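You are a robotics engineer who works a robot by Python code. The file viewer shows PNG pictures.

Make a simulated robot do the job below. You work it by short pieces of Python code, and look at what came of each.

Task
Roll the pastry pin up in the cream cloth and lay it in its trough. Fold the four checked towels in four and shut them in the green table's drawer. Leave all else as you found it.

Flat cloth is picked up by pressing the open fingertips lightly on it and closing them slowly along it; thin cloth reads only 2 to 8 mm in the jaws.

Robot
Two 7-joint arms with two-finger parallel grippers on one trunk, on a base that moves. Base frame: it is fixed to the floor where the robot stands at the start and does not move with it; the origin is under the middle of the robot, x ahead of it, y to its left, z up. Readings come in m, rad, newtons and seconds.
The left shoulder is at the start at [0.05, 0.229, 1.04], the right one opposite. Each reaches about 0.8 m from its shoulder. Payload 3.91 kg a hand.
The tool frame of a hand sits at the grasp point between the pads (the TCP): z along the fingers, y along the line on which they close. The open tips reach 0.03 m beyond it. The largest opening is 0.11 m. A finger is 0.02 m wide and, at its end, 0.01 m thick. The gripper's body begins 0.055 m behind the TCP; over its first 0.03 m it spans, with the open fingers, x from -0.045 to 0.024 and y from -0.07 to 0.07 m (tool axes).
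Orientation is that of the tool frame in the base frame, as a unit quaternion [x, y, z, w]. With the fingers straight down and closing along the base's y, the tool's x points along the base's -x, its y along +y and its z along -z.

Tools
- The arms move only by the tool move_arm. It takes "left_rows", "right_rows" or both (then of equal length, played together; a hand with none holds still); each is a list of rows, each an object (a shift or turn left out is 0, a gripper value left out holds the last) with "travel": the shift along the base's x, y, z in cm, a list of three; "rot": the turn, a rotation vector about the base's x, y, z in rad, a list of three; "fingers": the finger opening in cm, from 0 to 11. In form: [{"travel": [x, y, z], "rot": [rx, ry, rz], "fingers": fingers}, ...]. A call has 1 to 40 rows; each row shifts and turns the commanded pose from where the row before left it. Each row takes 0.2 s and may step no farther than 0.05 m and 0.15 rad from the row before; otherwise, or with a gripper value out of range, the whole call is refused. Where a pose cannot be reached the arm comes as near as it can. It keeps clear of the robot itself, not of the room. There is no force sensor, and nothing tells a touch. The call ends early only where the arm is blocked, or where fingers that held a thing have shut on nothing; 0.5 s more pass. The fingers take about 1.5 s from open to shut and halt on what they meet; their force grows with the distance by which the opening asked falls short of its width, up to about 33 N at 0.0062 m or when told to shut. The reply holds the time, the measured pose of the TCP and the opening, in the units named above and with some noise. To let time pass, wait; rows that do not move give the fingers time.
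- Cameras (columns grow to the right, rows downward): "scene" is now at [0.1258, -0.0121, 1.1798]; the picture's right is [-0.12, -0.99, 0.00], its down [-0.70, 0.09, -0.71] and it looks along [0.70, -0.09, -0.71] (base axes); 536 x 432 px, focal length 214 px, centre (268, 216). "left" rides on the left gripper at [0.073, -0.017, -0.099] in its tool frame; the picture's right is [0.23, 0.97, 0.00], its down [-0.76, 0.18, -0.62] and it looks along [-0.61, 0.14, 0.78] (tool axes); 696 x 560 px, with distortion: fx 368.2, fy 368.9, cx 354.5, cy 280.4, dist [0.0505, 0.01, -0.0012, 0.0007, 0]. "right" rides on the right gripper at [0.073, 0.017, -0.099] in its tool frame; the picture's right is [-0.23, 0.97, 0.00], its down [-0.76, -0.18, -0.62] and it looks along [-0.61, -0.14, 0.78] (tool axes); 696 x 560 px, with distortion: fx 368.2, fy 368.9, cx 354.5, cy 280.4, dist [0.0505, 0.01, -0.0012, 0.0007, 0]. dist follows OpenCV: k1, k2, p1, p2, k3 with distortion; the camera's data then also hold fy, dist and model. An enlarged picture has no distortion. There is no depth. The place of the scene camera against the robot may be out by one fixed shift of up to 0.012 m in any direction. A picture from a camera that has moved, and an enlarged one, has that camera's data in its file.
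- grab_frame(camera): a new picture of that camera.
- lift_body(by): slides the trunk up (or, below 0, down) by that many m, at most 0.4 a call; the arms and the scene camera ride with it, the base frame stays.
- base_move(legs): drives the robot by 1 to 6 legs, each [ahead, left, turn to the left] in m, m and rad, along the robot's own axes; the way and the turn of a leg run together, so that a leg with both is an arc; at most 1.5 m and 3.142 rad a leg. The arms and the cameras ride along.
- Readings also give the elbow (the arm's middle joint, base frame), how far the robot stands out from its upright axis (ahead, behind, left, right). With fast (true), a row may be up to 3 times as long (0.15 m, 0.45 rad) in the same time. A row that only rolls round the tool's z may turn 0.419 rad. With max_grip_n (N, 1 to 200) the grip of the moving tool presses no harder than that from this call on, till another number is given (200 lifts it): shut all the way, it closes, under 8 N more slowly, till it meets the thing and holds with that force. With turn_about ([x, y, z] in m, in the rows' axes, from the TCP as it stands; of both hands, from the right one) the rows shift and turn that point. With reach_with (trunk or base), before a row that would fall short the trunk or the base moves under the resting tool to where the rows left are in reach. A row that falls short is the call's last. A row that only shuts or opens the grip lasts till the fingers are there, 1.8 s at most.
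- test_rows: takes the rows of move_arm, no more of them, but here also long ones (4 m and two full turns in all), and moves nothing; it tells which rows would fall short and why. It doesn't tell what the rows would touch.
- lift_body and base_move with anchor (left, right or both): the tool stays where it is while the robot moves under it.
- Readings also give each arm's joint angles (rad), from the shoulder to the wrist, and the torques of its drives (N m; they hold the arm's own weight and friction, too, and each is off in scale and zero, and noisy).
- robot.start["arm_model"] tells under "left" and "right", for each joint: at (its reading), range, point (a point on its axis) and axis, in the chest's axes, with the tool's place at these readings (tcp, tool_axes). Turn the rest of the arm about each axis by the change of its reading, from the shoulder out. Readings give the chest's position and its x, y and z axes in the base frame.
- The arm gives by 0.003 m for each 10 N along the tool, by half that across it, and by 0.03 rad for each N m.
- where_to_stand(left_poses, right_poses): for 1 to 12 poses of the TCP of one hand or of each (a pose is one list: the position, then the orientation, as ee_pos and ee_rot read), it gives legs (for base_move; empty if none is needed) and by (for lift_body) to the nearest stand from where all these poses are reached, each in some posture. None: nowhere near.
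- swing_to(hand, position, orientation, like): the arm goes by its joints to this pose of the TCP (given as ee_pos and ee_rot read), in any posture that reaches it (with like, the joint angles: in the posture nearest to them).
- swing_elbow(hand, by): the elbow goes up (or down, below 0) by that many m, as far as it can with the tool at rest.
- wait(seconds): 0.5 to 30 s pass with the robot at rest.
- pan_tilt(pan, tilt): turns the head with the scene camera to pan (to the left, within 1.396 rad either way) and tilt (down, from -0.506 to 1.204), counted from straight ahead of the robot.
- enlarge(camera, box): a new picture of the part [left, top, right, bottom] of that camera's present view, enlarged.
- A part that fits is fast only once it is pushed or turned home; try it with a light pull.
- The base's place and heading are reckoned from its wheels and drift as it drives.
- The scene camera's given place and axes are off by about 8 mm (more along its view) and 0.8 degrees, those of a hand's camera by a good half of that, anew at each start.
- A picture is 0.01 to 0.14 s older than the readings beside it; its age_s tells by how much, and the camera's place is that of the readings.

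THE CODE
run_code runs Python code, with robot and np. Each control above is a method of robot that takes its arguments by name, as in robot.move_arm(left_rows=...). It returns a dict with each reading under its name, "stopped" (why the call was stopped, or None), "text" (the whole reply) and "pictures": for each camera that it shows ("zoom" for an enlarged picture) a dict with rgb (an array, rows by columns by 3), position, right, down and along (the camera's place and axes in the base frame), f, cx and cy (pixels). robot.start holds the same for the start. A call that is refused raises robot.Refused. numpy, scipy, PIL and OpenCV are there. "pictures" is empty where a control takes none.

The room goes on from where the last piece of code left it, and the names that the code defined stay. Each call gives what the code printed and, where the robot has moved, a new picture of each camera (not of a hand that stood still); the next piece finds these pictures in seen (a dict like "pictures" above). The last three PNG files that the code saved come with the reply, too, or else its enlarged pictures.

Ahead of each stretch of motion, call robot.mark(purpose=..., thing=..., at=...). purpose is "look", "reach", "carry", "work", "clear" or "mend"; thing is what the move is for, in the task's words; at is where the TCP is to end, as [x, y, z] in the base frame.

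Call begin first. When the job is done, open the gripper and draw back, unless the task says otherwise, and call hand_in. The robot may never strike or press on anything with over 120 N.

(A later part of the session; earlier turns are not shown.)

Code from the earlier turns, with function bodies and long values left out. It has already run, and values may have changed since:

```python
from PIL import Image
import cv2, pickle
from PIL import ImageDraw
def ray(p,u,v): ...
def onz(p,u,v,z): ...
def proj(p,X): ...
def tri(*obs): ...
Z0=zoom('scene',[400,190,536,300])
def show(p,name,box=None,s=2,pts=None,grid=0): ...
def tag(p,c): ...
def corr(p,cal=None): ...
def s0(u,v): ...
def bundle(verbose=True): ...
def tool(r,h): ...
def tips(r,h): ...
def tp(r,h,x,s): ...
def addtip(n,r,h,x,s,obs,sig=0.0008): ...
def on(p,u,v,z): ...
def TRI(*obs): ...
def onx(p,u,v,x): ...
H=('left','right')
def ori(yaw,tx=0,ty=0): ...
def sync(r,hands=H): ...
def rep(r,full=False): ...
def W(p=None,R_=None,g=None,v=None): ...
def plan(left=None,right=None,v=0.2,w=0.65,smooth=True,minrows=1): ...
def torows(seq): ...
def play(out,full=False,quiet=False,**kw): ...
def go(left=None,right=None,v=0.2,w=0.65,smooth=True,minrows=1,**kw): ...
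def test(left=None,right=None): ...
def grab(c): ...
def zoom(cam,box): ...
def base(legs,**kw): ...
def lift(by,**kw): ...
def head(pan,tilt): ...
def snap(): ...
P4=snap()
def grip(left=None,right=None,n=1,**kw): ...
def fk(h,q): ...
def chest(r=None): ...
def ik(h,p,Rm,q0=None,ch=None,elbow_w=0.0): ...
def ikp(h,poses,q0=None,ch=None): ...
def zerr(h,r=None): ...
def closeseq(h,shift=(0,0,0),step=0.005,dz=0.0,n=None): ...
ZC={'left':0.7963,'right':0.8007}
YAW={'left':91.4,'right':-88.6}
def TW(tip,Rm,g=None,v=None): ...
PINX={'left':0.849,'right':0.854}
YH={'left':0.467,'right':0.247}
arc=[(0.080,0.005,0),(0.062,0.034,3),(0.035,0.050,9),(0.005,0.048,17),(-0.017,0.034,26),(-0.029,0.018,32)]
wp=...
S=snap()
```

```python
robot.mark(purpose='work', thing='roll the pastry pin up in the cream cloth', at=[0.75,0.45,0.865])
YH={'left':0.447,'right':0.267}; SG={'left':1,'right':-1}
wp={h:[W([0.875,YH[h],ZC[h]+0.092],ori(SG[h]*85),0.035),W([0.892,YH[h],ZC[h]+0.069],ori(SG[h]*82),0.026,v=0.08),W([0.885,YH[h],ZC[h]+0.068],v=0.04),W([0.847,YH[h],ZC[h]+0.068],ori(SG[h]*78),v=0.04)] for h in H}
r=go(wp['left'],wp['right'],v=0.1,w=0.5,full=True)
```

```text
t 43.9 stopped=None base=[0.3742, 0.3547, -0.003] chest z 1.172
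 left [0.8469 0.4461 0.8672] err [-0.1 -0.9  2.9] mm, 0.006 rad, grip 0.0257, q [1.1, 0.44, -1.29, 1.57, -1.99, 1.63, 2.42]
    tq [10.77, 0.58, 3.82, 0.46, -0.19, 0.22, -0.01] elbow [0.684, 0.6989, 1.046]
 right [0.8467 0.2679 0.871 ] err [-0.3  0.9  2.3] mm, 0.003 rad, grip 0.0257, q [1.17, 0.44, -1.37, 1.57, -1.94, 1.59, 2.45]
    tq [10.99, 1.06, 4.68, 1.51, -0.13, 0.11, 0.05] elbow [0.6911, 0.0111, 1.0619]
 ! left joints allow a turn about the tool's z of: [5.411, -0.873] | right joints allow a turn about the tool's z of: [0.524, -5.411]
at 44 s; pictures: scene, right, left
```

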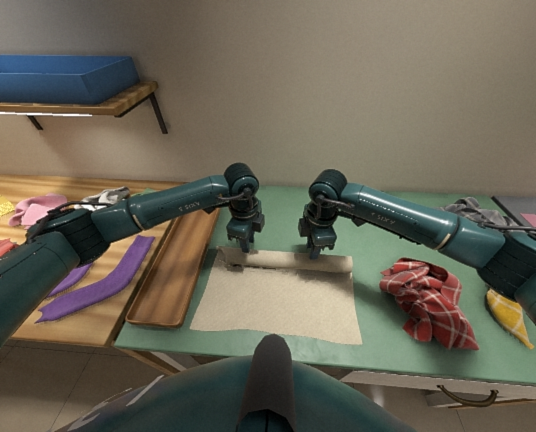

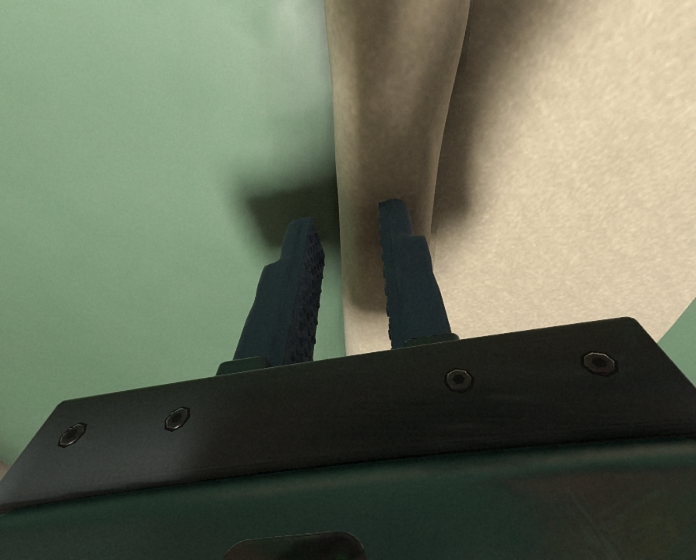

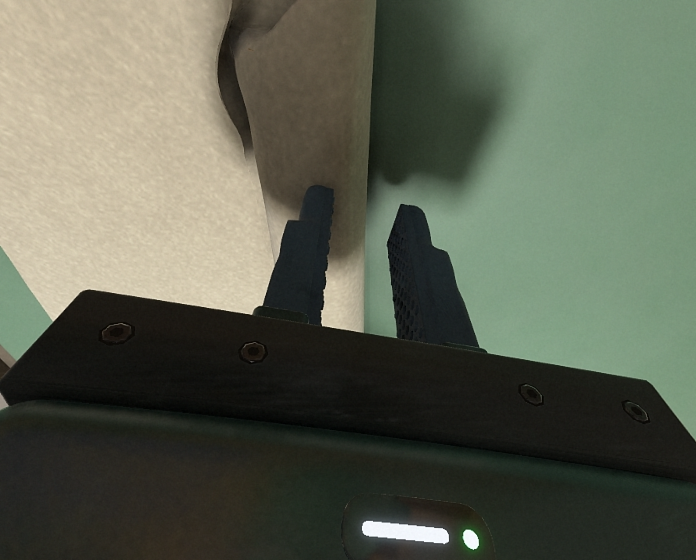

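```python
wp={h:[W([0.755,YH[h],ZC[h]+0.068],ori(SG[h]*70),v=0.05),W([0.75,YH[h],ZC[h]+0.09],v=0.08),W([0.81,YH[h],ZC[h]+0.095],v=0.12)] for h in H}
r=go(wp['left'],wp['right'],v=0.1,w=0.5)
Z=zoom('scene',[180,210,380,371])
```

```text
t 47.4 stopped=None base=[0.3742, 0.3548, -0.003] chest z 1.172
 left [0.8096 0.4466 0.891 ] err [-0.4 -0.4 -0.3] mm, 0.002 rad, grip 0.0257, q [1.12, 0.5, -1.3, 1.76, -1.95, 1.68, 2.4]
 right [0.8099 0.2681 0.8957] err [-0.1  1.1  0. ] mm, 0.002 rad, grip 0.0257, q [1.19, 0.5, -1.37, 1.76, -1.89, 1.64, 2.44]
 ! left joints allow a turn about the tool's z of: [5.411, -0.698] | right joints allow a turn about the tool's z of: [0.698, -5.411]
at 47 s; pictures: scene, right, left, 056_zoom.png
```

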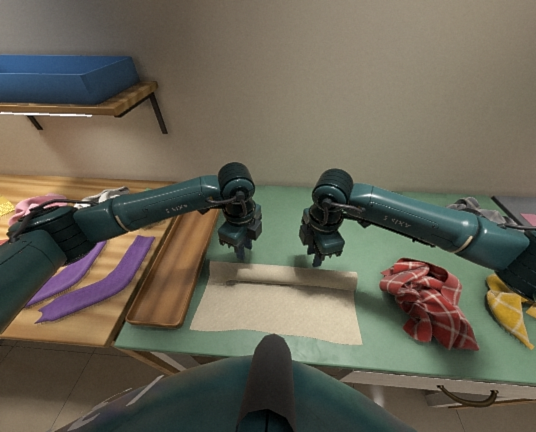

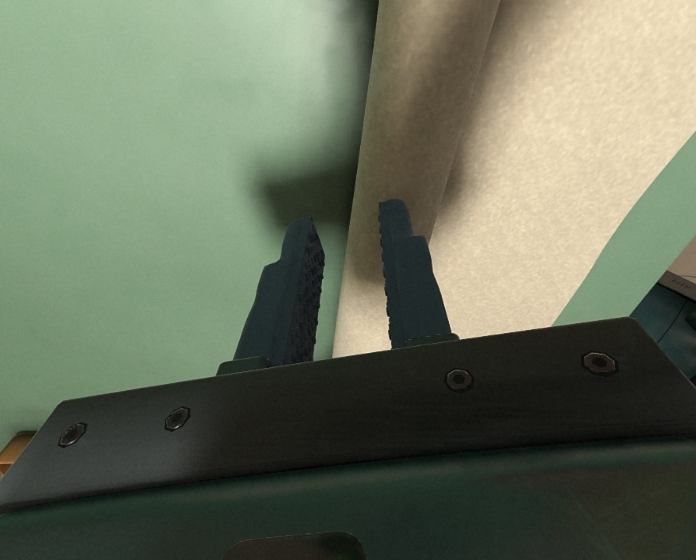

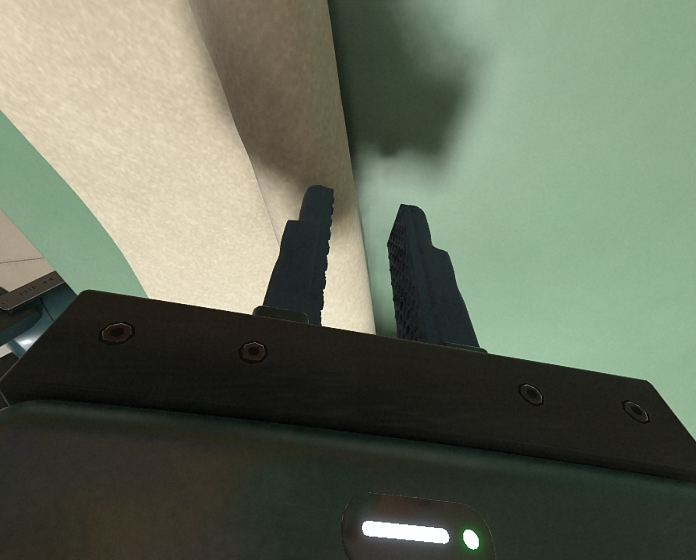

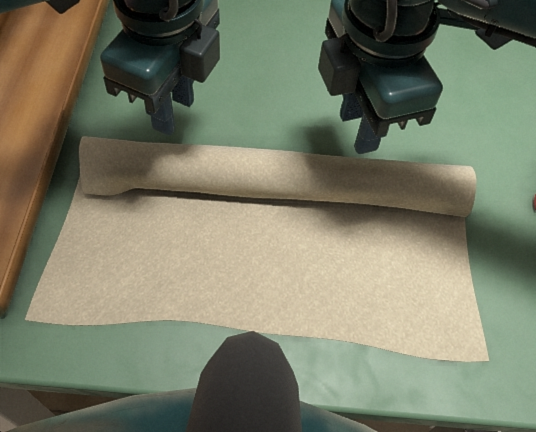

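```python
S=snap()
fl=np.array([on(S['left'],u,v,0.819) for u,v in [(335,60),(355,190),(373,320)]]); fr=np.array([on(S['right'],u,v,0.823) for u,v in [(372,60),(352,210),(335,345)]])
print(fl.round(4),fr.round(4))
xc=(fl[:,0].mean()+fr[:,0].mean())/2-0.0225; print(xc)
assert 0.77<xc<0.80
def stroke(xc,dz,adv,y0,y1,back=None):
    wp={h:[W([xc+0.046,YH[h],ZC[h]+dz+0.012],v=0.1),W([xc+0.045,YH[h],ZC[h]+dz],ori(SG[h]*y0),v=0.06),W([xc+0.045-adv,YH[h],ZC[h]+dz],ori(SG[h]*y1),v=0.055),W([xc+0.04-adv,YH[h],ZC[h]+dz+0.023],v=0.08)] for h in H}
    if back:
        for h in H: wp[h].append(W([back,YH[h],ZC[h]+dz+0.027],v=0.12))
    return wp
wp=stroke(xc,0.069,0.138,70,62,back=xc-0.035)
r=go(wp['left'],wp['right'],v=0.1,w=0.5)
Z=zoom('scene',[180,210,380,371])
```

```text
[[0.8041 0.4973 0.819 ]
 [0.805  0.4405 0.819 ]
 [0.8052 0.3465 0.819 ]] [[0.8073 0.2135 0.823 ]
 [0.8075 0.2796 0.823 ]
 [0.807  0.3828 0.823 ]]
0.7835112411081855
t 52.2 stopped=None base=[0.3742, 0.3548, -0.003] chest z 1.173
 left [0.7483 0.4466 0.8924] err [-0.2 -0.4  0.1] mm, 0.006 rad, grip 0.0257, q [1.08, 0.56, -1.33, 2.0, -1.96, 1.71, 2.44]
 right [0.7482 0.2673 0.8968] err [-0.3  0.3  0.1] mm, 0.003 rad, grip 0.0257, q [1.16, 0.56, -1.4, 2.0, -1.91, 1.66, 2.47]
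 ! left joints allow a turn about the tool's z of: [5.411, -0.698] | right joints allow a turn about the tool's z of: [0.698, -5.411]
at 52 s; pictures: scene, right, left, 059_zoom.png
```

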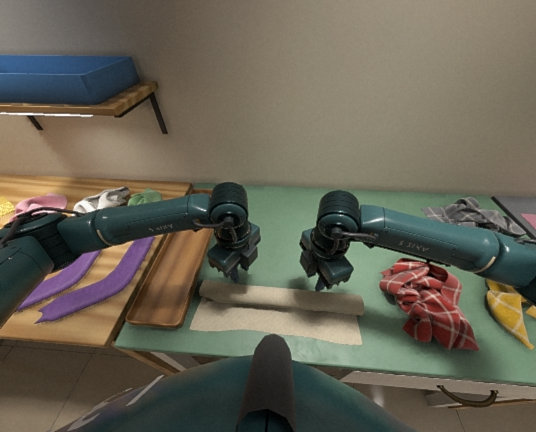

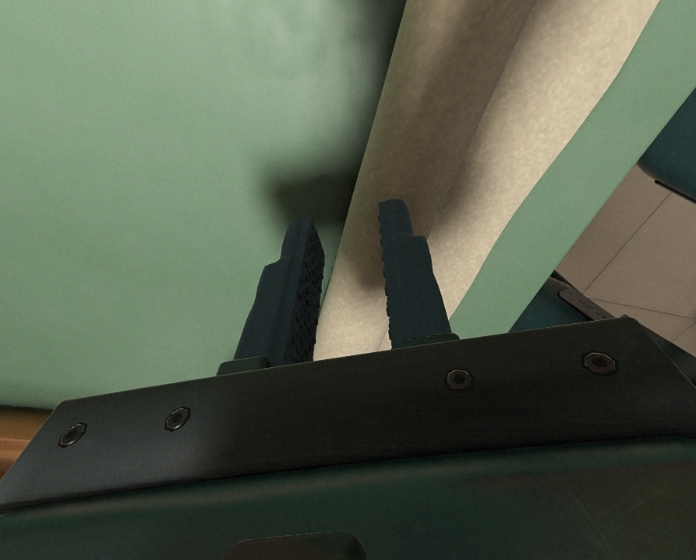

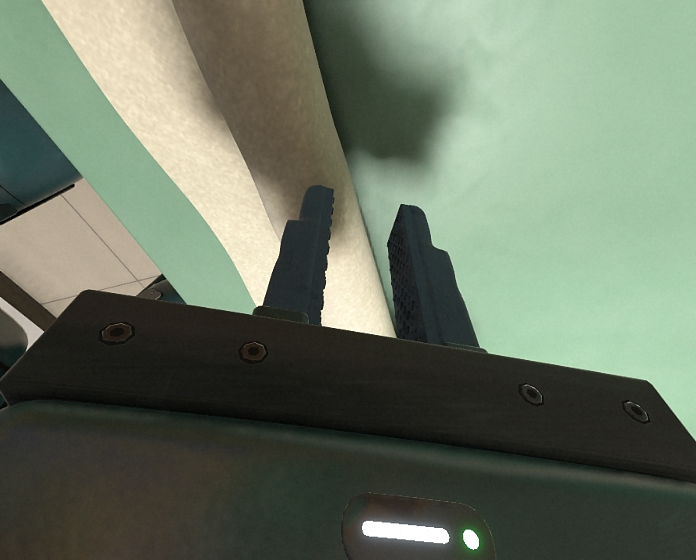

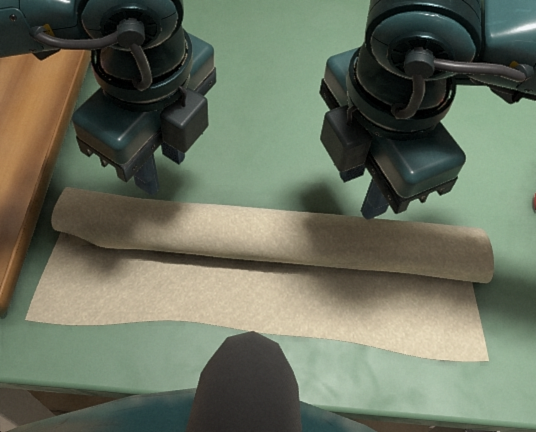

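```python
S=snap()
fl=np.array([on(S['left'],u,v,0.820) for u,v in [(317,60),(355,190),(390,320)]]); fr=np.array([on(S['right'],u,v,0.824) for u,v in [(391,60),(351,210),(316,345)]])
print(fl.round(4),fr.round(4))
xc=(fl[:,0].mean()+fr[:,0].mean())/2-0.023; print(xc)
assert 0.71<xc<0.735
wp=stroke(xc,0.070,0.138,62,52)
t=test(wp['left'],wp['right'])
if 'every row is in reach' in t['text']:
    r=go(wp['left'],wp['right'],v=0.1,w=0.5)
    Z=zoom('scene',[170,230,380,399])
```

```text
[[0.7421 0.4996 0.82  ]
 [0.7426 0.4412 0.82  ]
 [0.7412 0.3454 0.82  ]] [[0.746  0.2114 0.824 ]
 [0.7449 0.2789 0.824 ]
 [0.7422 0.3845 0.824 ]]
0.7201769717321717
every row is in reach
t 56.5 stopped=None base=[0.3742, 0.3548, -0.003] chest z 1.171
 left [0.6223 0.4463 0.8891] err [ 0.1 -0.7 -0.2] mm, 0.004 rad, grip 0.0257, q [0.99, 0.6, -1.44, 2.4, -2.04, 1.78, 2.64]
 right [0.6221 0.2671 0.8935] err [-0.1  0.1 -0.2] mm, 0.005 rad, grip 0.0257, q [1.07, 0.58, -1.5, 2.4, -2.01, 1.73, 2.67]
 ! left joints allow a turn about the tool's z of: [5.934, -0.524] | right joints allow a turn about the tool's z of: [0.349, -5.934]
at 56 s; pictures: scene, right, left, 063_zoom.png
```

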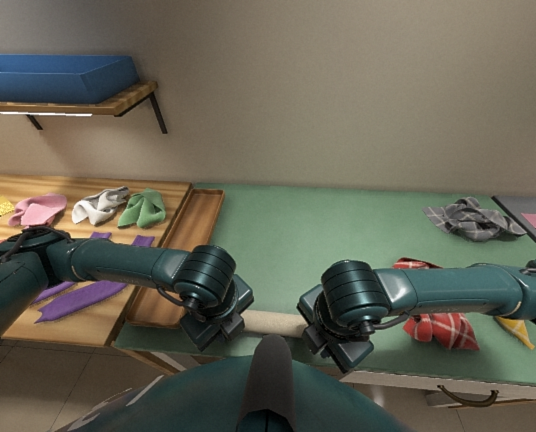

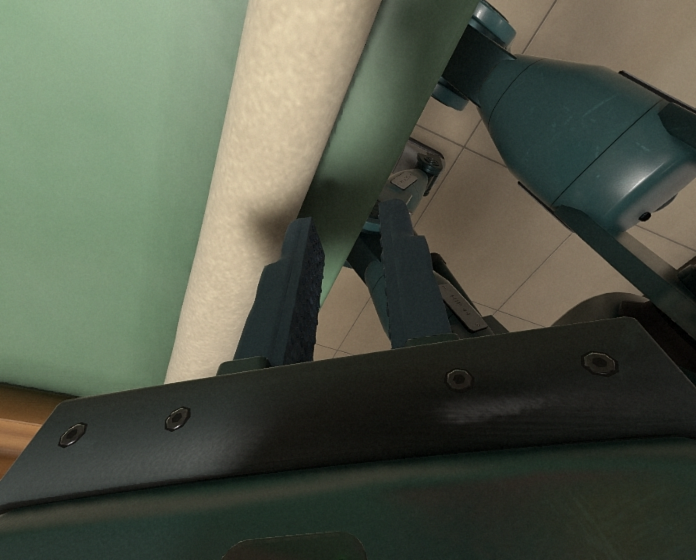

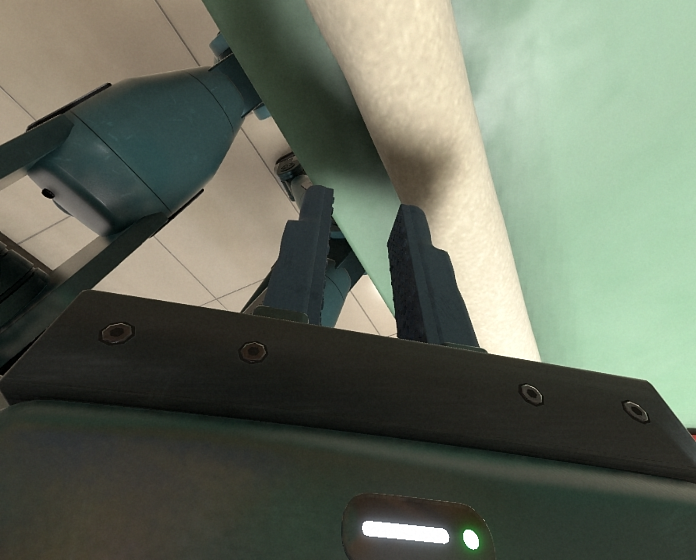

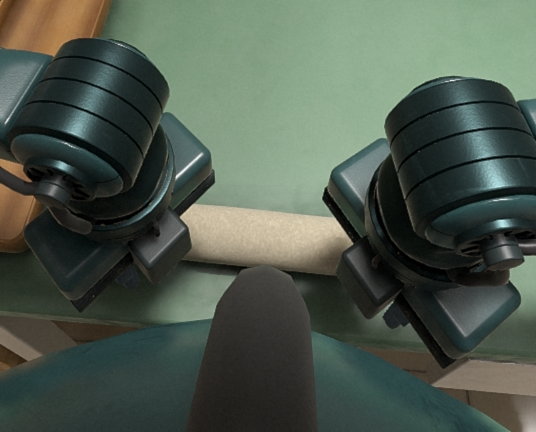

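```python
S=snap()
print(np.array([on(S['left'],u,v,0.821) for u,v in [(455,20),(490,165),(538,350),(345,80),(375,150)]]).round(4))
print(np.array([on(S['right'],u,v,0.825) for u,v in [(240,40),(210,180),(168,370),(365,40),(320,165)]]).round(4))
Lw=[W([0.65,0.447,0.905],ori(10)),W([0.657,0.40,0.905],ori(-50),0.06),W([0.656,0.357,0.89],ori(-88.5),0.072)]
Rw=[W([0.66,0.20,0.94],ori(-35)),W([0.71,0.11,0.99],ori(-10)),W([0.73,0.07,1.01],ori(0),0.05)]
t=test(Lw,Rw)
if 'every row is in reach' in t['text']:
    robot.mark(purpose='reach', thing='rolled-up pastry pin', at=[0.656,0.357,0.836])
    r=go(Lw,Rw)
    Z=zoom('scene',[170,230,380,399])
```

```text
[[0.6788 0.4888 0.821 ]
 [0.6796 0.428  0.821 ]
 [0.6806 0.2824 0.821 ]
 [0.6331 0.4892 0.821 ]
 [0.6332 0.4578 0.821 ]]
[[0.6849 0.2304 0.825 ]
 [0.6847 0.2906 0.825 ]
 [0.6823 0.4453 0.825 ]
 [0.6425 0.2101 0.825 ]
 [0.6404 0.2614 0.825 ]]
every row is in reach
t 61.3 stopped=None base=[0.3742, 0.3548, -0.003] chest z 1.172
 left [0.6568 0.3564 0.8895] err [ 0.8 -0.6 -0.5] mm, 0.003 rad, grip 0.0726, q [1.29, 0.28, -1.66, 2.1, -1.89, 1.57, 0.29]
 right [0.7297 0.0704 1.0098] err [-0.3  0.4 -0.2] mm, 0.003 rad, grip 0.0486, q [1.36, 1.23, -1.23, 2.2, -1.54, 1.72, 0.96]
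 ! left joints allow a turn about the tool's z of: [3.316, -2.793] | right joints allow a turn about the tool's z of: [1.92, -3.84]
at 61 s; pictures: scene, right, left, 067_zoom.png
```

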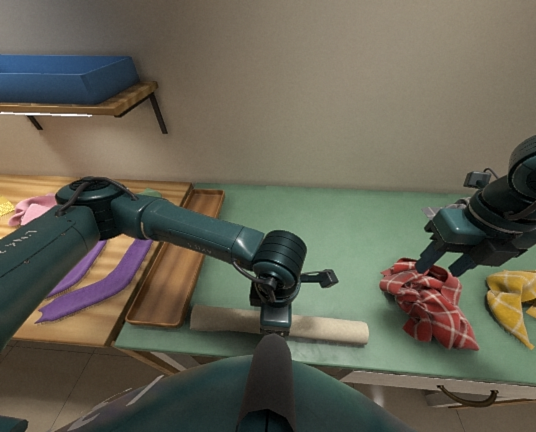

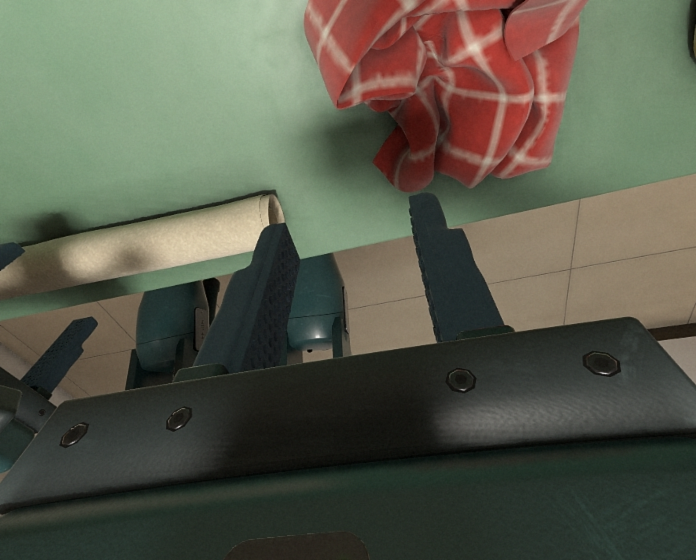

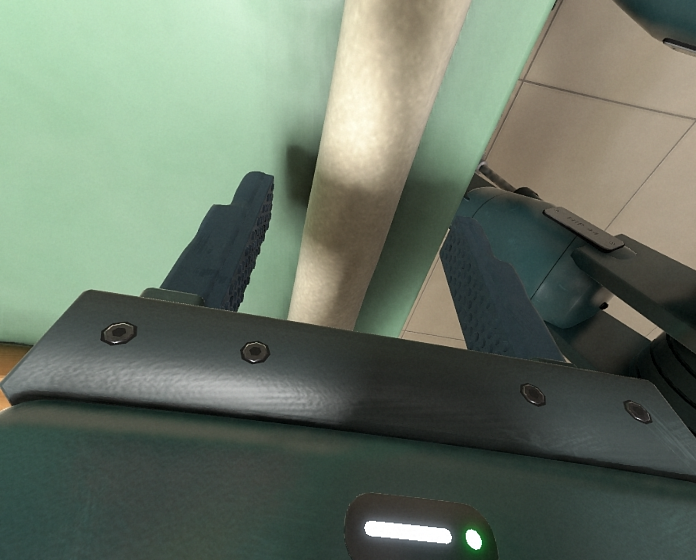

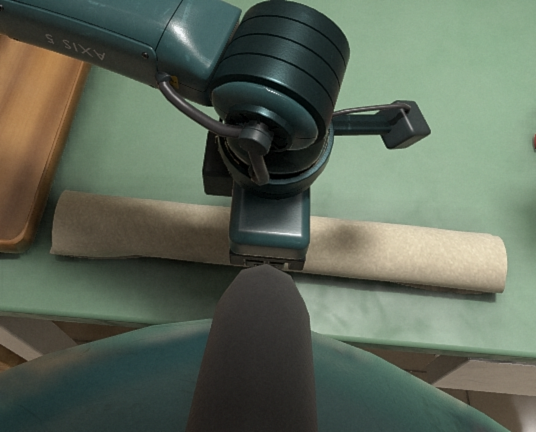

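```python
S=snap(); RED0=S['right']
print(np.array([on(S['left'],u,v,0.82) for u,v in [(336,50),(308,200),(289,315),(455,50),(400,200),(357,320)]]).round(4), on(Z,54,222,0.82),on(Z,506,265,0.82))
r=go(left=W([0.658,0.357,0.835]),v=0.1)
r=grip(left=0.0,max_grip_n=22)
assert r['left_grip_width']>0.038
robot.mark(purpose='carry', thing='rolled-up pastry pin', at=[0.867,0.634,0.84])
Lw=[W([0.662,0.36,0.90],v=0.12),W([0.73,0.44,0.93],ori(-60)),W([0.867,0.594,0.925],ori(2.3)),W([0.867,0.596,0.89],v=0.1)]
r=go(left=Lw,v=0.18,w=0.6)
Z=zoom('scene',[100,170,260,340])
```

```text
[[0.6815 0.309  0.82  ]
 [0.6815 0.3753 0.82  ]
 [0.6795 0.4593 0.82  ]
 [0.6359 0.2976 0.82  ]
 [0.6359 0.3635 0.82  ]
 [0.6354 0.4525 0.82  ]] [0.65180623 0.54259948 0.82      ] [0.6572016  0.15509114 0.82      ]
t 62.8 stopped=None base=[0.3742, 0.3548, -0.003] chest z 1.172
 left [0.6583 0.3558 0.8349] err [ 0.3 -1.2 -0.1] mm, 0.003 rad, grip 0.0726, q [1.2, 0.28, -1.75, 2.02, -2.01, 1.48, 0.25]
 right [0.7297 0.0704 1.0098] err [-0.3  0.4 -0.2] mm, 0.003 rad, grip 0.0486, q [1.36, 1.23, -1.23, 2.2, -1.54, 1.72, 0.96]
 ! left joints allow a turn about the tool's z of: [3.316, -3.142]
t 64.3 stopped=None base=[0.3742, 0.3548, -0.003] chest z 1.172
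 left [0.658  0.3559 0.8348] err [ 0.  -1.1 -0.2] mm, 0.004 rad, grip 0.0421, q [1.2, 0.28, -1.75, 2.02, -2.01, 1.48, 0.25]
 right [0.7297 0.0704 1.0098] err [-0.3  0.4 -0.2] mm, 0.003 rad, grip 0.0486, q [1.36, 1.23, -1.23, 2.2, -1.54, 1.72, 0.96]
 ! left joints allow a turn about the tool's z of: [3.316, -3.142]
t 68.8 stopped=None base=[0.3742, 0.3548, -0.003] chest z 1.173
 left [0.867  0.5953 0.8894] err [ 0.  -0.7 -0.6] mm, 0.005 rad, grip 0.0421, q [1.28, 0.81, -1.46, 1.61, -1.77, 1.48, 0.84]
 right [0.7302 0.0707 1.0098] err [ 0.2  0.7 -0.2] mm, 0.005 rad, grip 0.0486, q [1.36, 1.23, -1.24, 2.2, -1.54, 1.72, 0.96]
 ! left joints allow a turn about the tool's z of: [3.84, -2.094]
at 69 s; pictures: scene, left, 072_zoom.png
```

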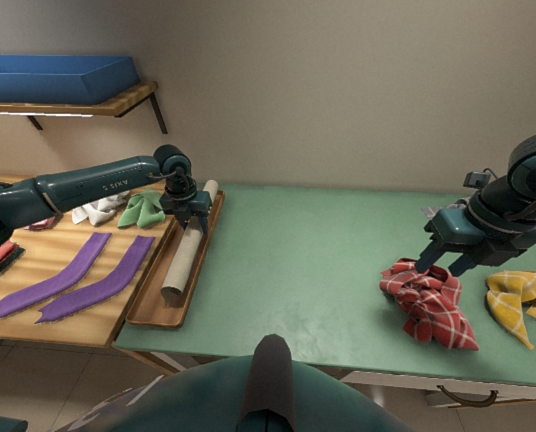

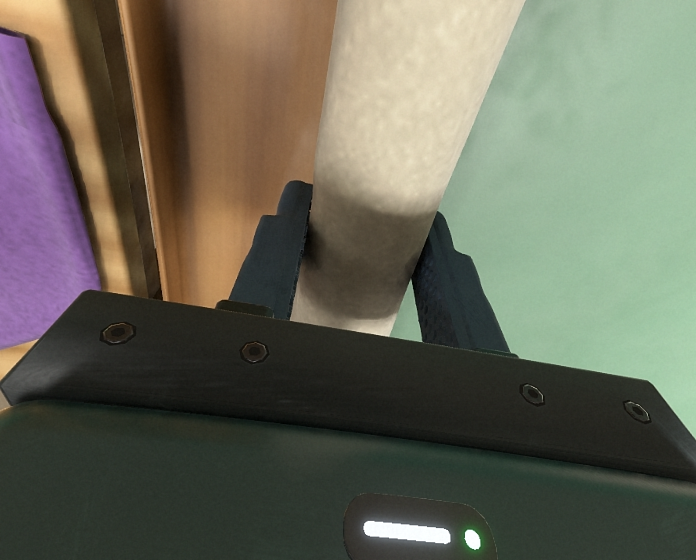

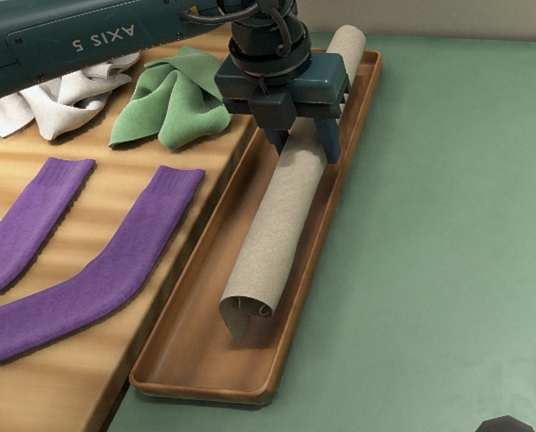

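```python
r=go(left=[W([0.868,0.598,0.868]),W([0.867,0.622,0.85]),W([0.866,0.636,0.842]),W([0.866,0.637,0.8385])],v=0.05,full=True)
Z=zoom('scene',[100,170,260,340])
```

```text
t 71.7 stopped=None base=[0.3742, 0.3548, -0.003] chest z 1.173
 left [0.8662 0.6356 0.8384] err [ 0.2 -1.4 -0.1] mm, 0.006 rad, grip 0.0421, q [1.2, 0.86, -1.48, 1.53, -1.81, 1.37, 0.73]
    tq [13.27, 2.28, 6.44, 0.24, -0.16, 0.04, 0.01] elbow [0.6279, 0.8051, 1.0951]
 right [0.7302 0.0706 1.0099] err [ 0.2  0.6 -0.1] mm, 0.003 rad, grip 0.0486, q [1.36, 1.23, -1.24, 2.2, -1.54, 1.72, 0.96]
    tq [7.7, 1.67, 5.73, 0.13, -0.05, 0.04, 0.06] elbow [0.5428, -0.1611, 1.1539]
 ! left joints allow a turn about the tool's z of: [3.665, -2.269]
at 72 s; pictures: scene, left, 075_zoom.png
```

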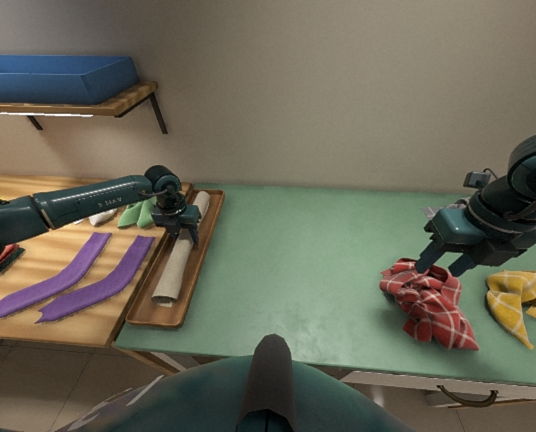

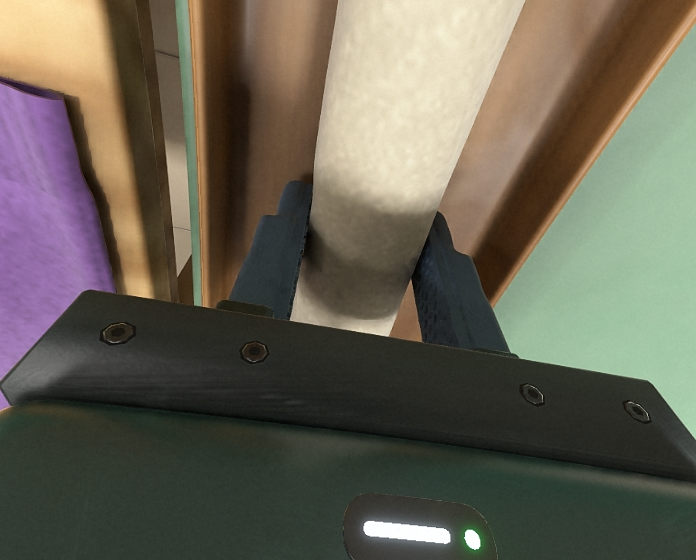

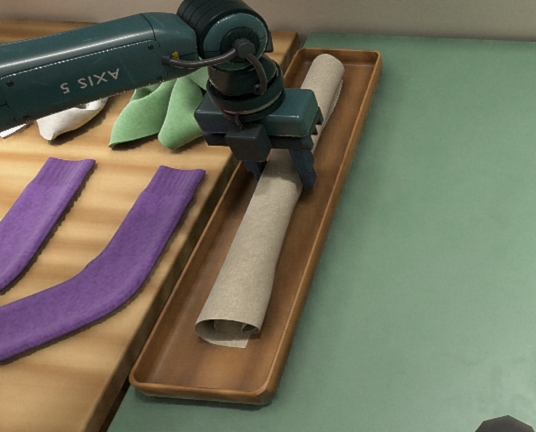

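```python
robot.mark(purpose='clear', thing='rolled-up pastry pin', at=[0.78,0.56,1.0])
r=grip(left=0.064,max_grip_n=200)
r=go(left=[W([0.866,0.637,0.90],v=0.12),W([0.76,0.56,1.0],ori(0),0.05)])
Z=zoom('scene',[100,170,260,340])
ZR=zoom('scene',[365,240,495,360])
ZRr=zoom('right',[290,0,610,230])
```

```text
t 72.6 stopped=None base=[0.3742, 0.3548, -0.003] chest z 1.173
 left [0.8663 0.6357 0.8384] err [ 0.3 -1.3 -0.1] mm, 0.007 rad, grip 0.0640, q [1.2, 0.86, -1.48, 1.53, -1.81, 1.37, 0.73]
 right [0.73   0.0705 1.0098] err [ 0.   0.5 -0.2] mm, 0.003 rad, grip 0.0486, q [1.36, 1.23, -1.24, 2.2, -1.54, 1.72, 0.96]
 ! left joints allow a turn about the tool's z of: [3.665, -2.269]
t 74.8 stopped=None base=[0.3742, 0.3548, -0.003] chest z 1.173
 left [0.7598 0.5589 1.0001] err [-0.2 -1.1  0.1] mm, 0.006 rad, grip 0.0508, q [1.44, 0.94, -1.36, 2.11, -1.59, 1.7, 1.16]
 right [0.73   0.0706 1.0099] err [ 0.   0.6 -0.1] mm, 0.003 rad, grip 0.0486, q [1.36, 1.23, -1.23, 2.2, -1.54, 1.72, 0.96]
 ! left joints allow a turn about the tool's z of: [4.014, -1.745]
at 75 s; pictures: scene, left, 079_zoom.png, 080_zoom.png, 081_zoom.png
```

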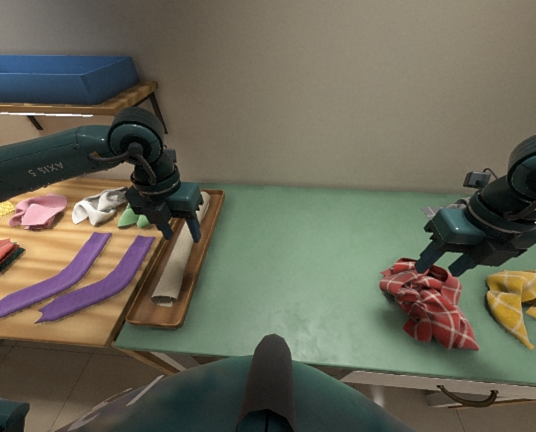

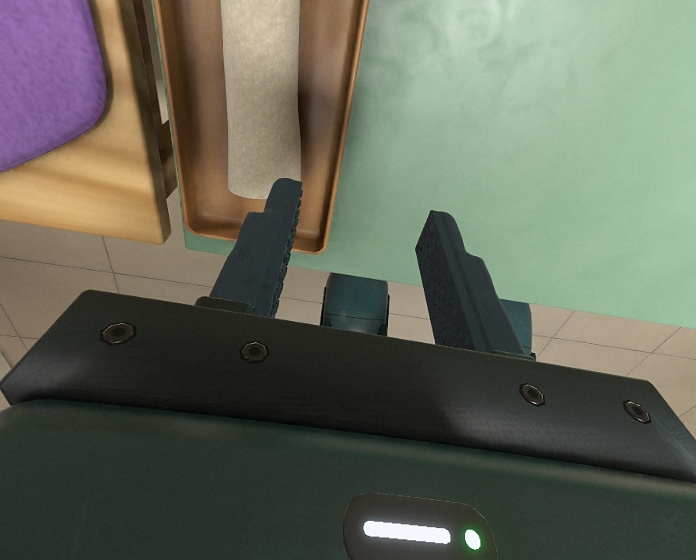

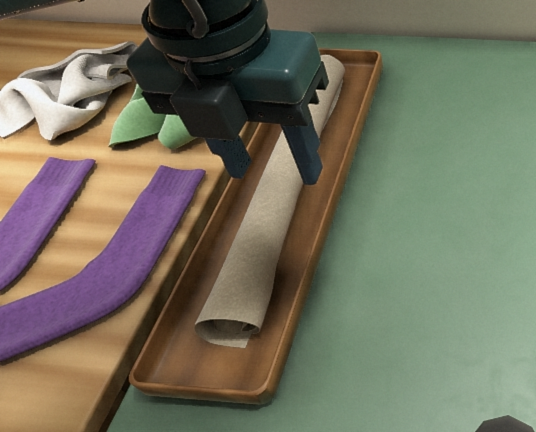

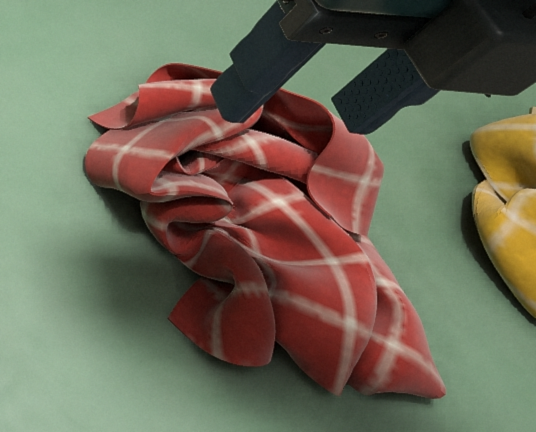

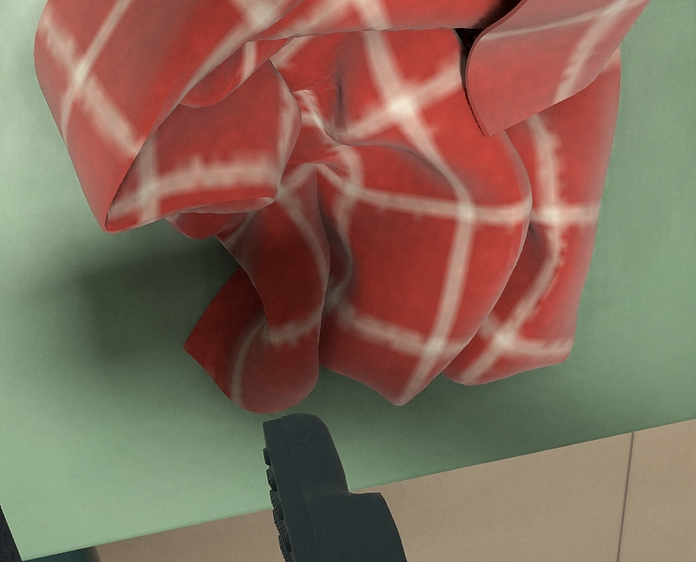

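```python
ZB=zoom('scene',[372,248,442,304])
print('B',on(ZR,88,120,0.80),on(ZR,88,120,0.81),'A',TRI((ZR,168,319),(ZRr,183,347)),'C',TRI((ZR,357,237),(ZRr,487,136)))
show(Z0,'a.png',box=[30,90,390,390],s=2.5,pts=proj(corr(Z0),[on(ZR,88,120,0.80)+[0.006,-0.004,0]]))
show(P4['right'],'b.png',box=[380,0,696,220],s=3)
show(ZB,'c.png',s=1.7,grid=40)
```

```text
B [0.81950889 0.0821571  0.8       ] [0.81331246 0.08736453 0.81      ] A (array([0.6847, 0.0634, 0.7918]), [0.0008, 0.0008]) C (array([ 0.737 , -0.0457,  0.8275]), [0.006, 0.006])
at 75 s; pictures: a.png, b.png, c.png
```

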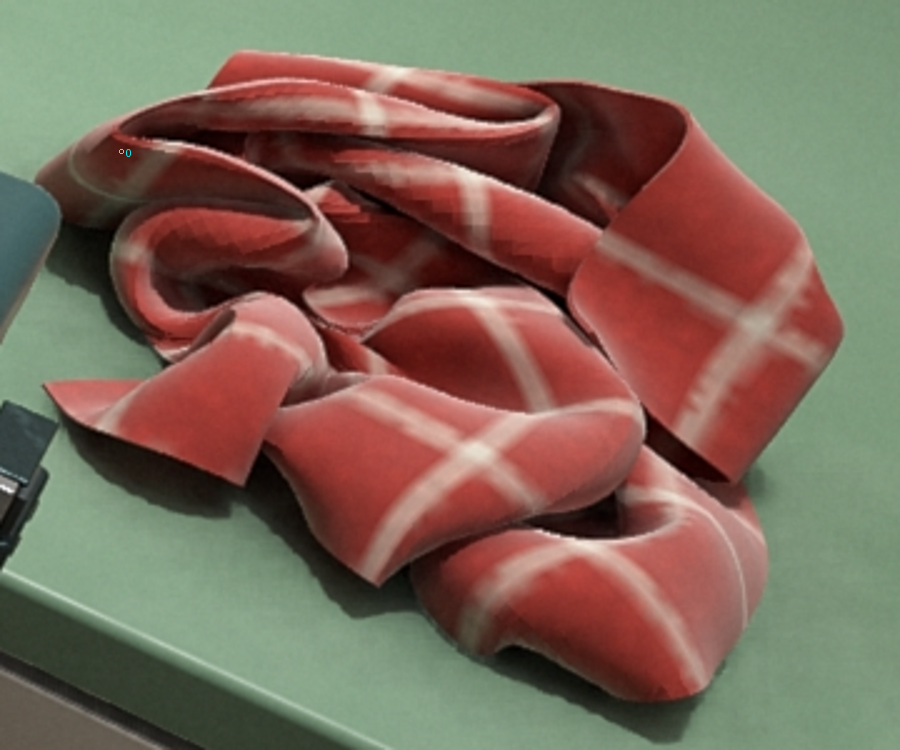

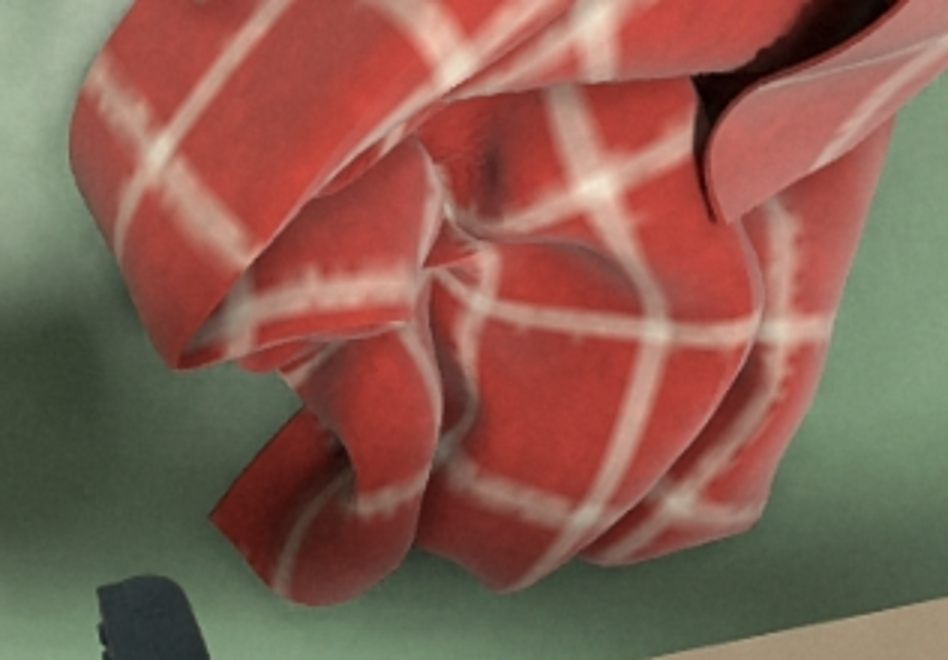

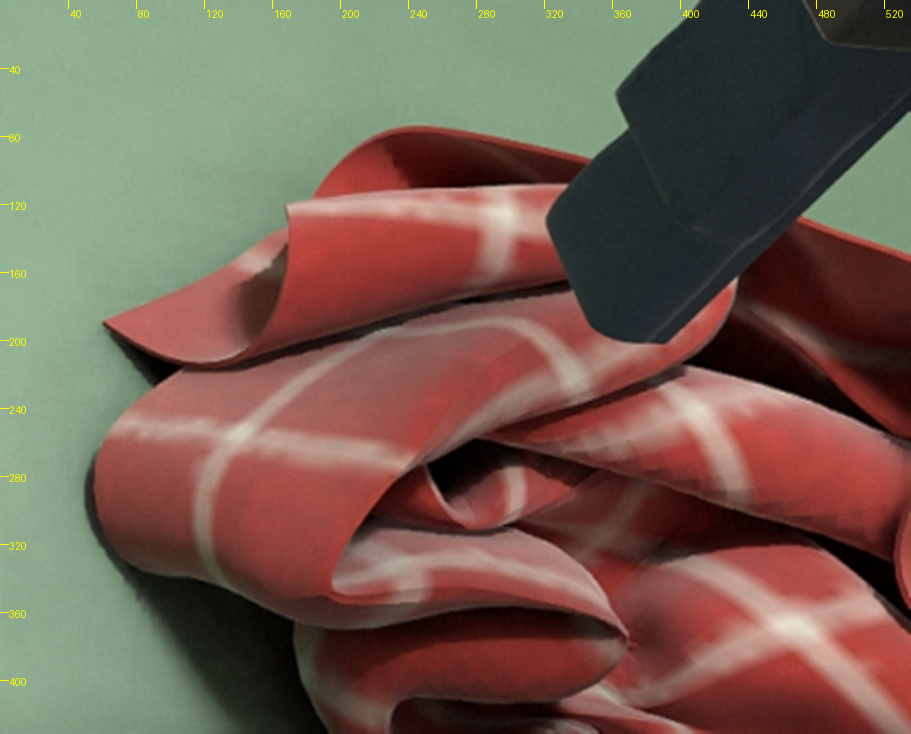

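```python
print([on(ZRr,u,v,0.795).round(3) for u,v in [(183,347),(240,268),(228,395)]])
robot.mark(purpose='reach', thing='red checked towel, corners', at=[0.822,0.075,0.826])
r=base([[-0.035,-0.145,0.0]])
Lw=[W([0.78,0.28,0.98],ori(-30)),W([0.815,0.085,0.905],ori(-75),0.045)]
Rw=[W([0.68,-0.085,1.0],ori(-30)),W([0.665,-0.08,0.985],ori(-62),0.045)]
t=test(Lw,Rw)
if 'every row is in reach' in t['text']:
    r=go(Lw,Rw)
```

```text
[array([0.685, 0.063, 0.795]), array([0.71 , 0.036, 0.795]), array([0.662, 0.049, 0.795])]
t 77.0 stopped=None base=[0.3383, 0.2102, -0.006] chest z 1.172
 left [0.7251 0.4122 0.9996] err [0. 0. 0.] mm, 0.000 rad, grip 0.0508, q [1.44, 0.94, -1.36, 2.11, -1.59, 1.7, 1.16]
 right [ 0.693  -0.076   1.0098] err [0. 0. 0.] mm, 0.000 rad, grip 0.0486, q [1.36, 1.23, -1.23, 2.2, -1.54, 1.72, 0.96]
every row is in reach
t 80.1 stopped=None base=[0.3382, 0.2099, -0.006] chest z 1.173
 left [0.8144 0.0844 0.9049] err [-0.6 -0.6 -0.1] mm, 0.001 rad, grip 0.0448, q [1.38, -0.21, -1.55, 0.97, -1.76, 1.51, -0.13]
 right [ 0.6647 -0.0799  0.9847] err [-0.3  0.1 -0.3] mm, 0.005 rad, grip 0.0456, q [1.27, 1.32, -1.23, 2.31, -1.6, 1.65, 2.05]
 ! left joints allow a turn about the tool's z of: [2.793, -3.142] | right joints allow a turn about the tool's z of: [0.873, -5.061]
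at 80 s; pictures: scene, right, left
```

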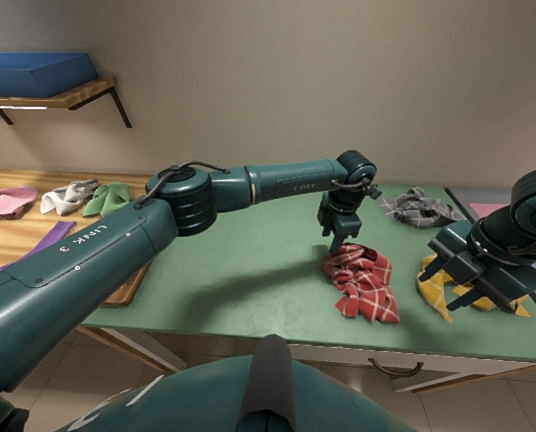

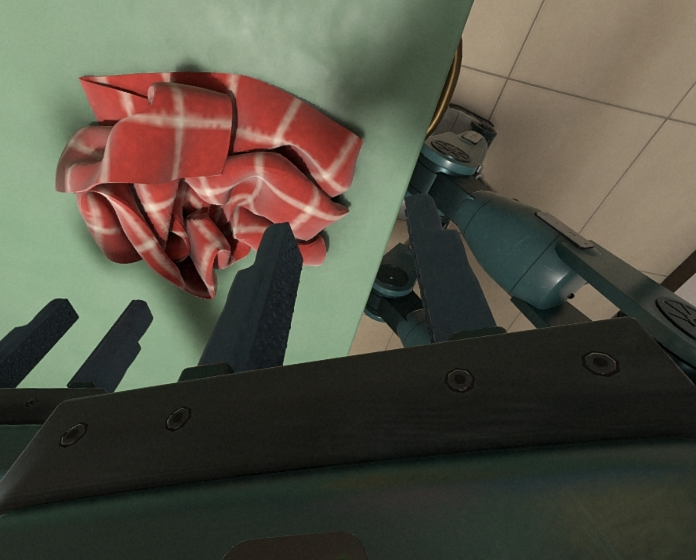

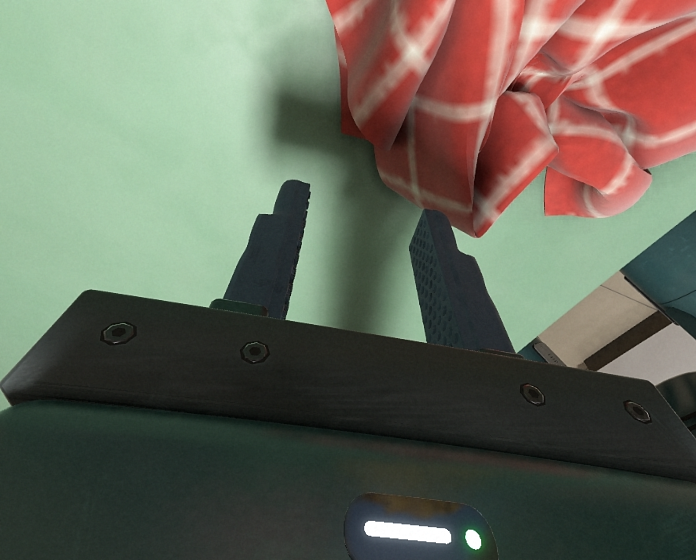

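```python
S=snap()
Za=zoom('right',[40,50,380,323])
Zb=zoom('left',[300,0,660,290])
Zc=zoom('scene',[305,230,425,327])
```

```text
at 80 s; pictures: 088_zoom.png, 089_zoom.png, 090_zoom.png
```

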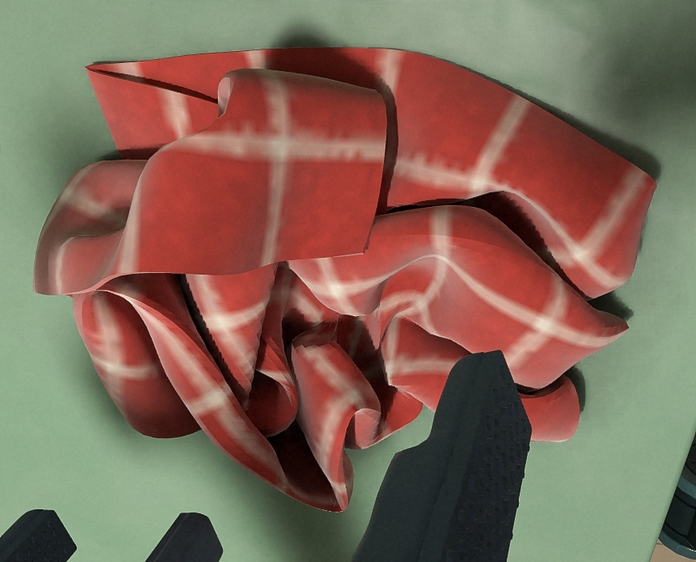

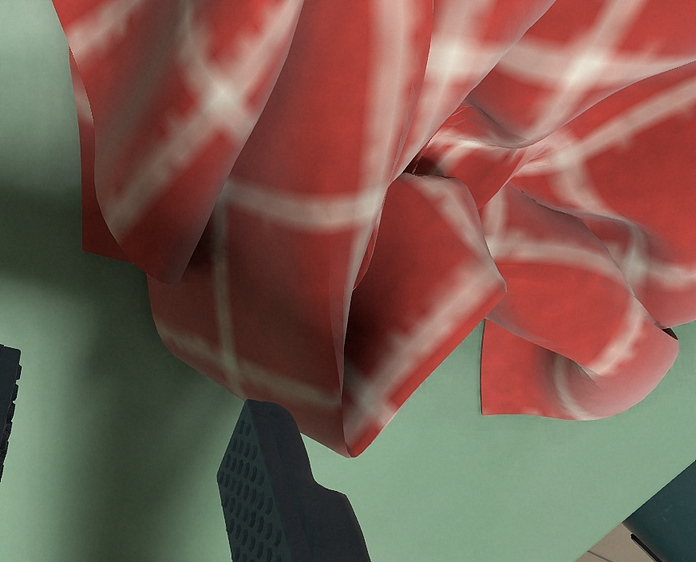

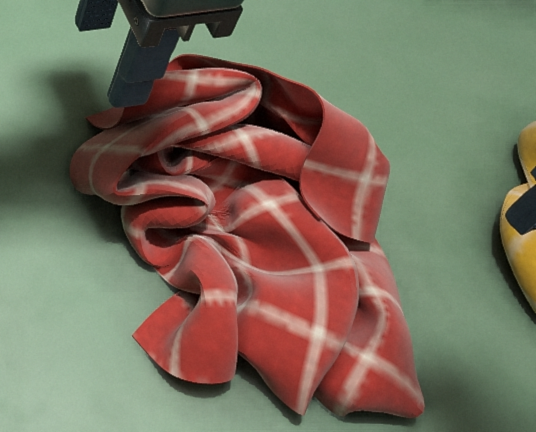

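```python
print('B',TRI((Zb,83,250),(Zc,87,121)),'A',TRI((Zb,482,414),(Zc,133,335)),'C',TRI((Za,365,255),(Zc,348,238)))
print('fold tip',TRI((Zb,350,457),(Za,342,511)),'near tip',TRI((Za,628,325),(Zc,303,415)),TRI((Za,655,182),(Zc,424,412)))
def top(p,name,x0,x1,y0,y1,z,s=2500,pts=None,step=0.02,ret=False):
    """picture rectified onto the plane z: up is +x, left is +y"""
    xs=np.linspace(x1,x0,int((x1-x0)*s)+1); ys=np.linspace(y1,y0,int((y1-y0)*s)+1)
    Y,X=np.meshgrid(ys,xs); q=corr(p); XYZ=np.c_[X.ravel(),Y.ravel(),np.full(X.size,z)]
    uv=proj(q,XYZ); uv[(XYZ-q['position'])@q['along']<0.02]=-10
    im=cv2.remap(np.array(p['rgb']).astype(np.uint8),uv[:,0].reshape(X.shape).astype(np.float32),uv[:,1].reshape(X.shape).astype(np.float32),cv2.INTER_CUBIC)
    if ret: return im,X,Y
    im=Image.fromarray(im); d=ImageDraw.Draw(im)
    gx=np.arange(np.ceil(x0/step),np.floor(x1/step)+1)*step; gy=np.arange(np.ceil(y0/step),np.floor(y1/step)+1)*step
    for x in gx:
        d.text((2,(x1-x)*s-5),'%.2f'%x,fill=(255,255,0))
        for y in gy:
            u,v=(y1-y)*s,(x1-x)*s; d.line([u-2,v,u+2,v],fill=(0,255,255)); d.line([u,v-2,u,v+2],fill=(0,255,255))
    for y in gy: d.text(((y1-y)*s-12,2),'%.2f'%y,fill=(255,255,0))
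    if pts is not None:
        for i,pt in enumerate(pts):
            u,v=(y1-pt[1])*s,(x1-pt[0])*s; d.ellipse([u-3,v-3,u+3,v+3],outline=(255,0,255)); d.text((u+5,v-5),str(i),fill=(255,0,255))
    im.save(name)
top(Zb,'a.png',0.64,0.88,-0.02,0.18,0.80,s=3500)
top(Zc,'b.png',0.64,0.88,-0.02,0.18,0.80,s=3500)
```

```text
B (array([0.8274, 0.0808, 0.7921]), [0.0029, 0.0029]) A (array([0.6876, 0.0673, 0.7924]), [0.0021, 0.0021]) C (array([ 0.7356, -0.0403,  0.8456]), [0.0072, 0.0072])
fold tip (array([0.7474, 0.0835, 0.8401]), [0.0012, 0.0012]) near tip (array([ 0.6498, -0.0137,  0.8025]), [0.0001, 0.0001]) (array([ 0.6553, -0.0726,  0.8082]), [0.0002, 0.0002])
at 80 s; pictures: a.png, b.png
```

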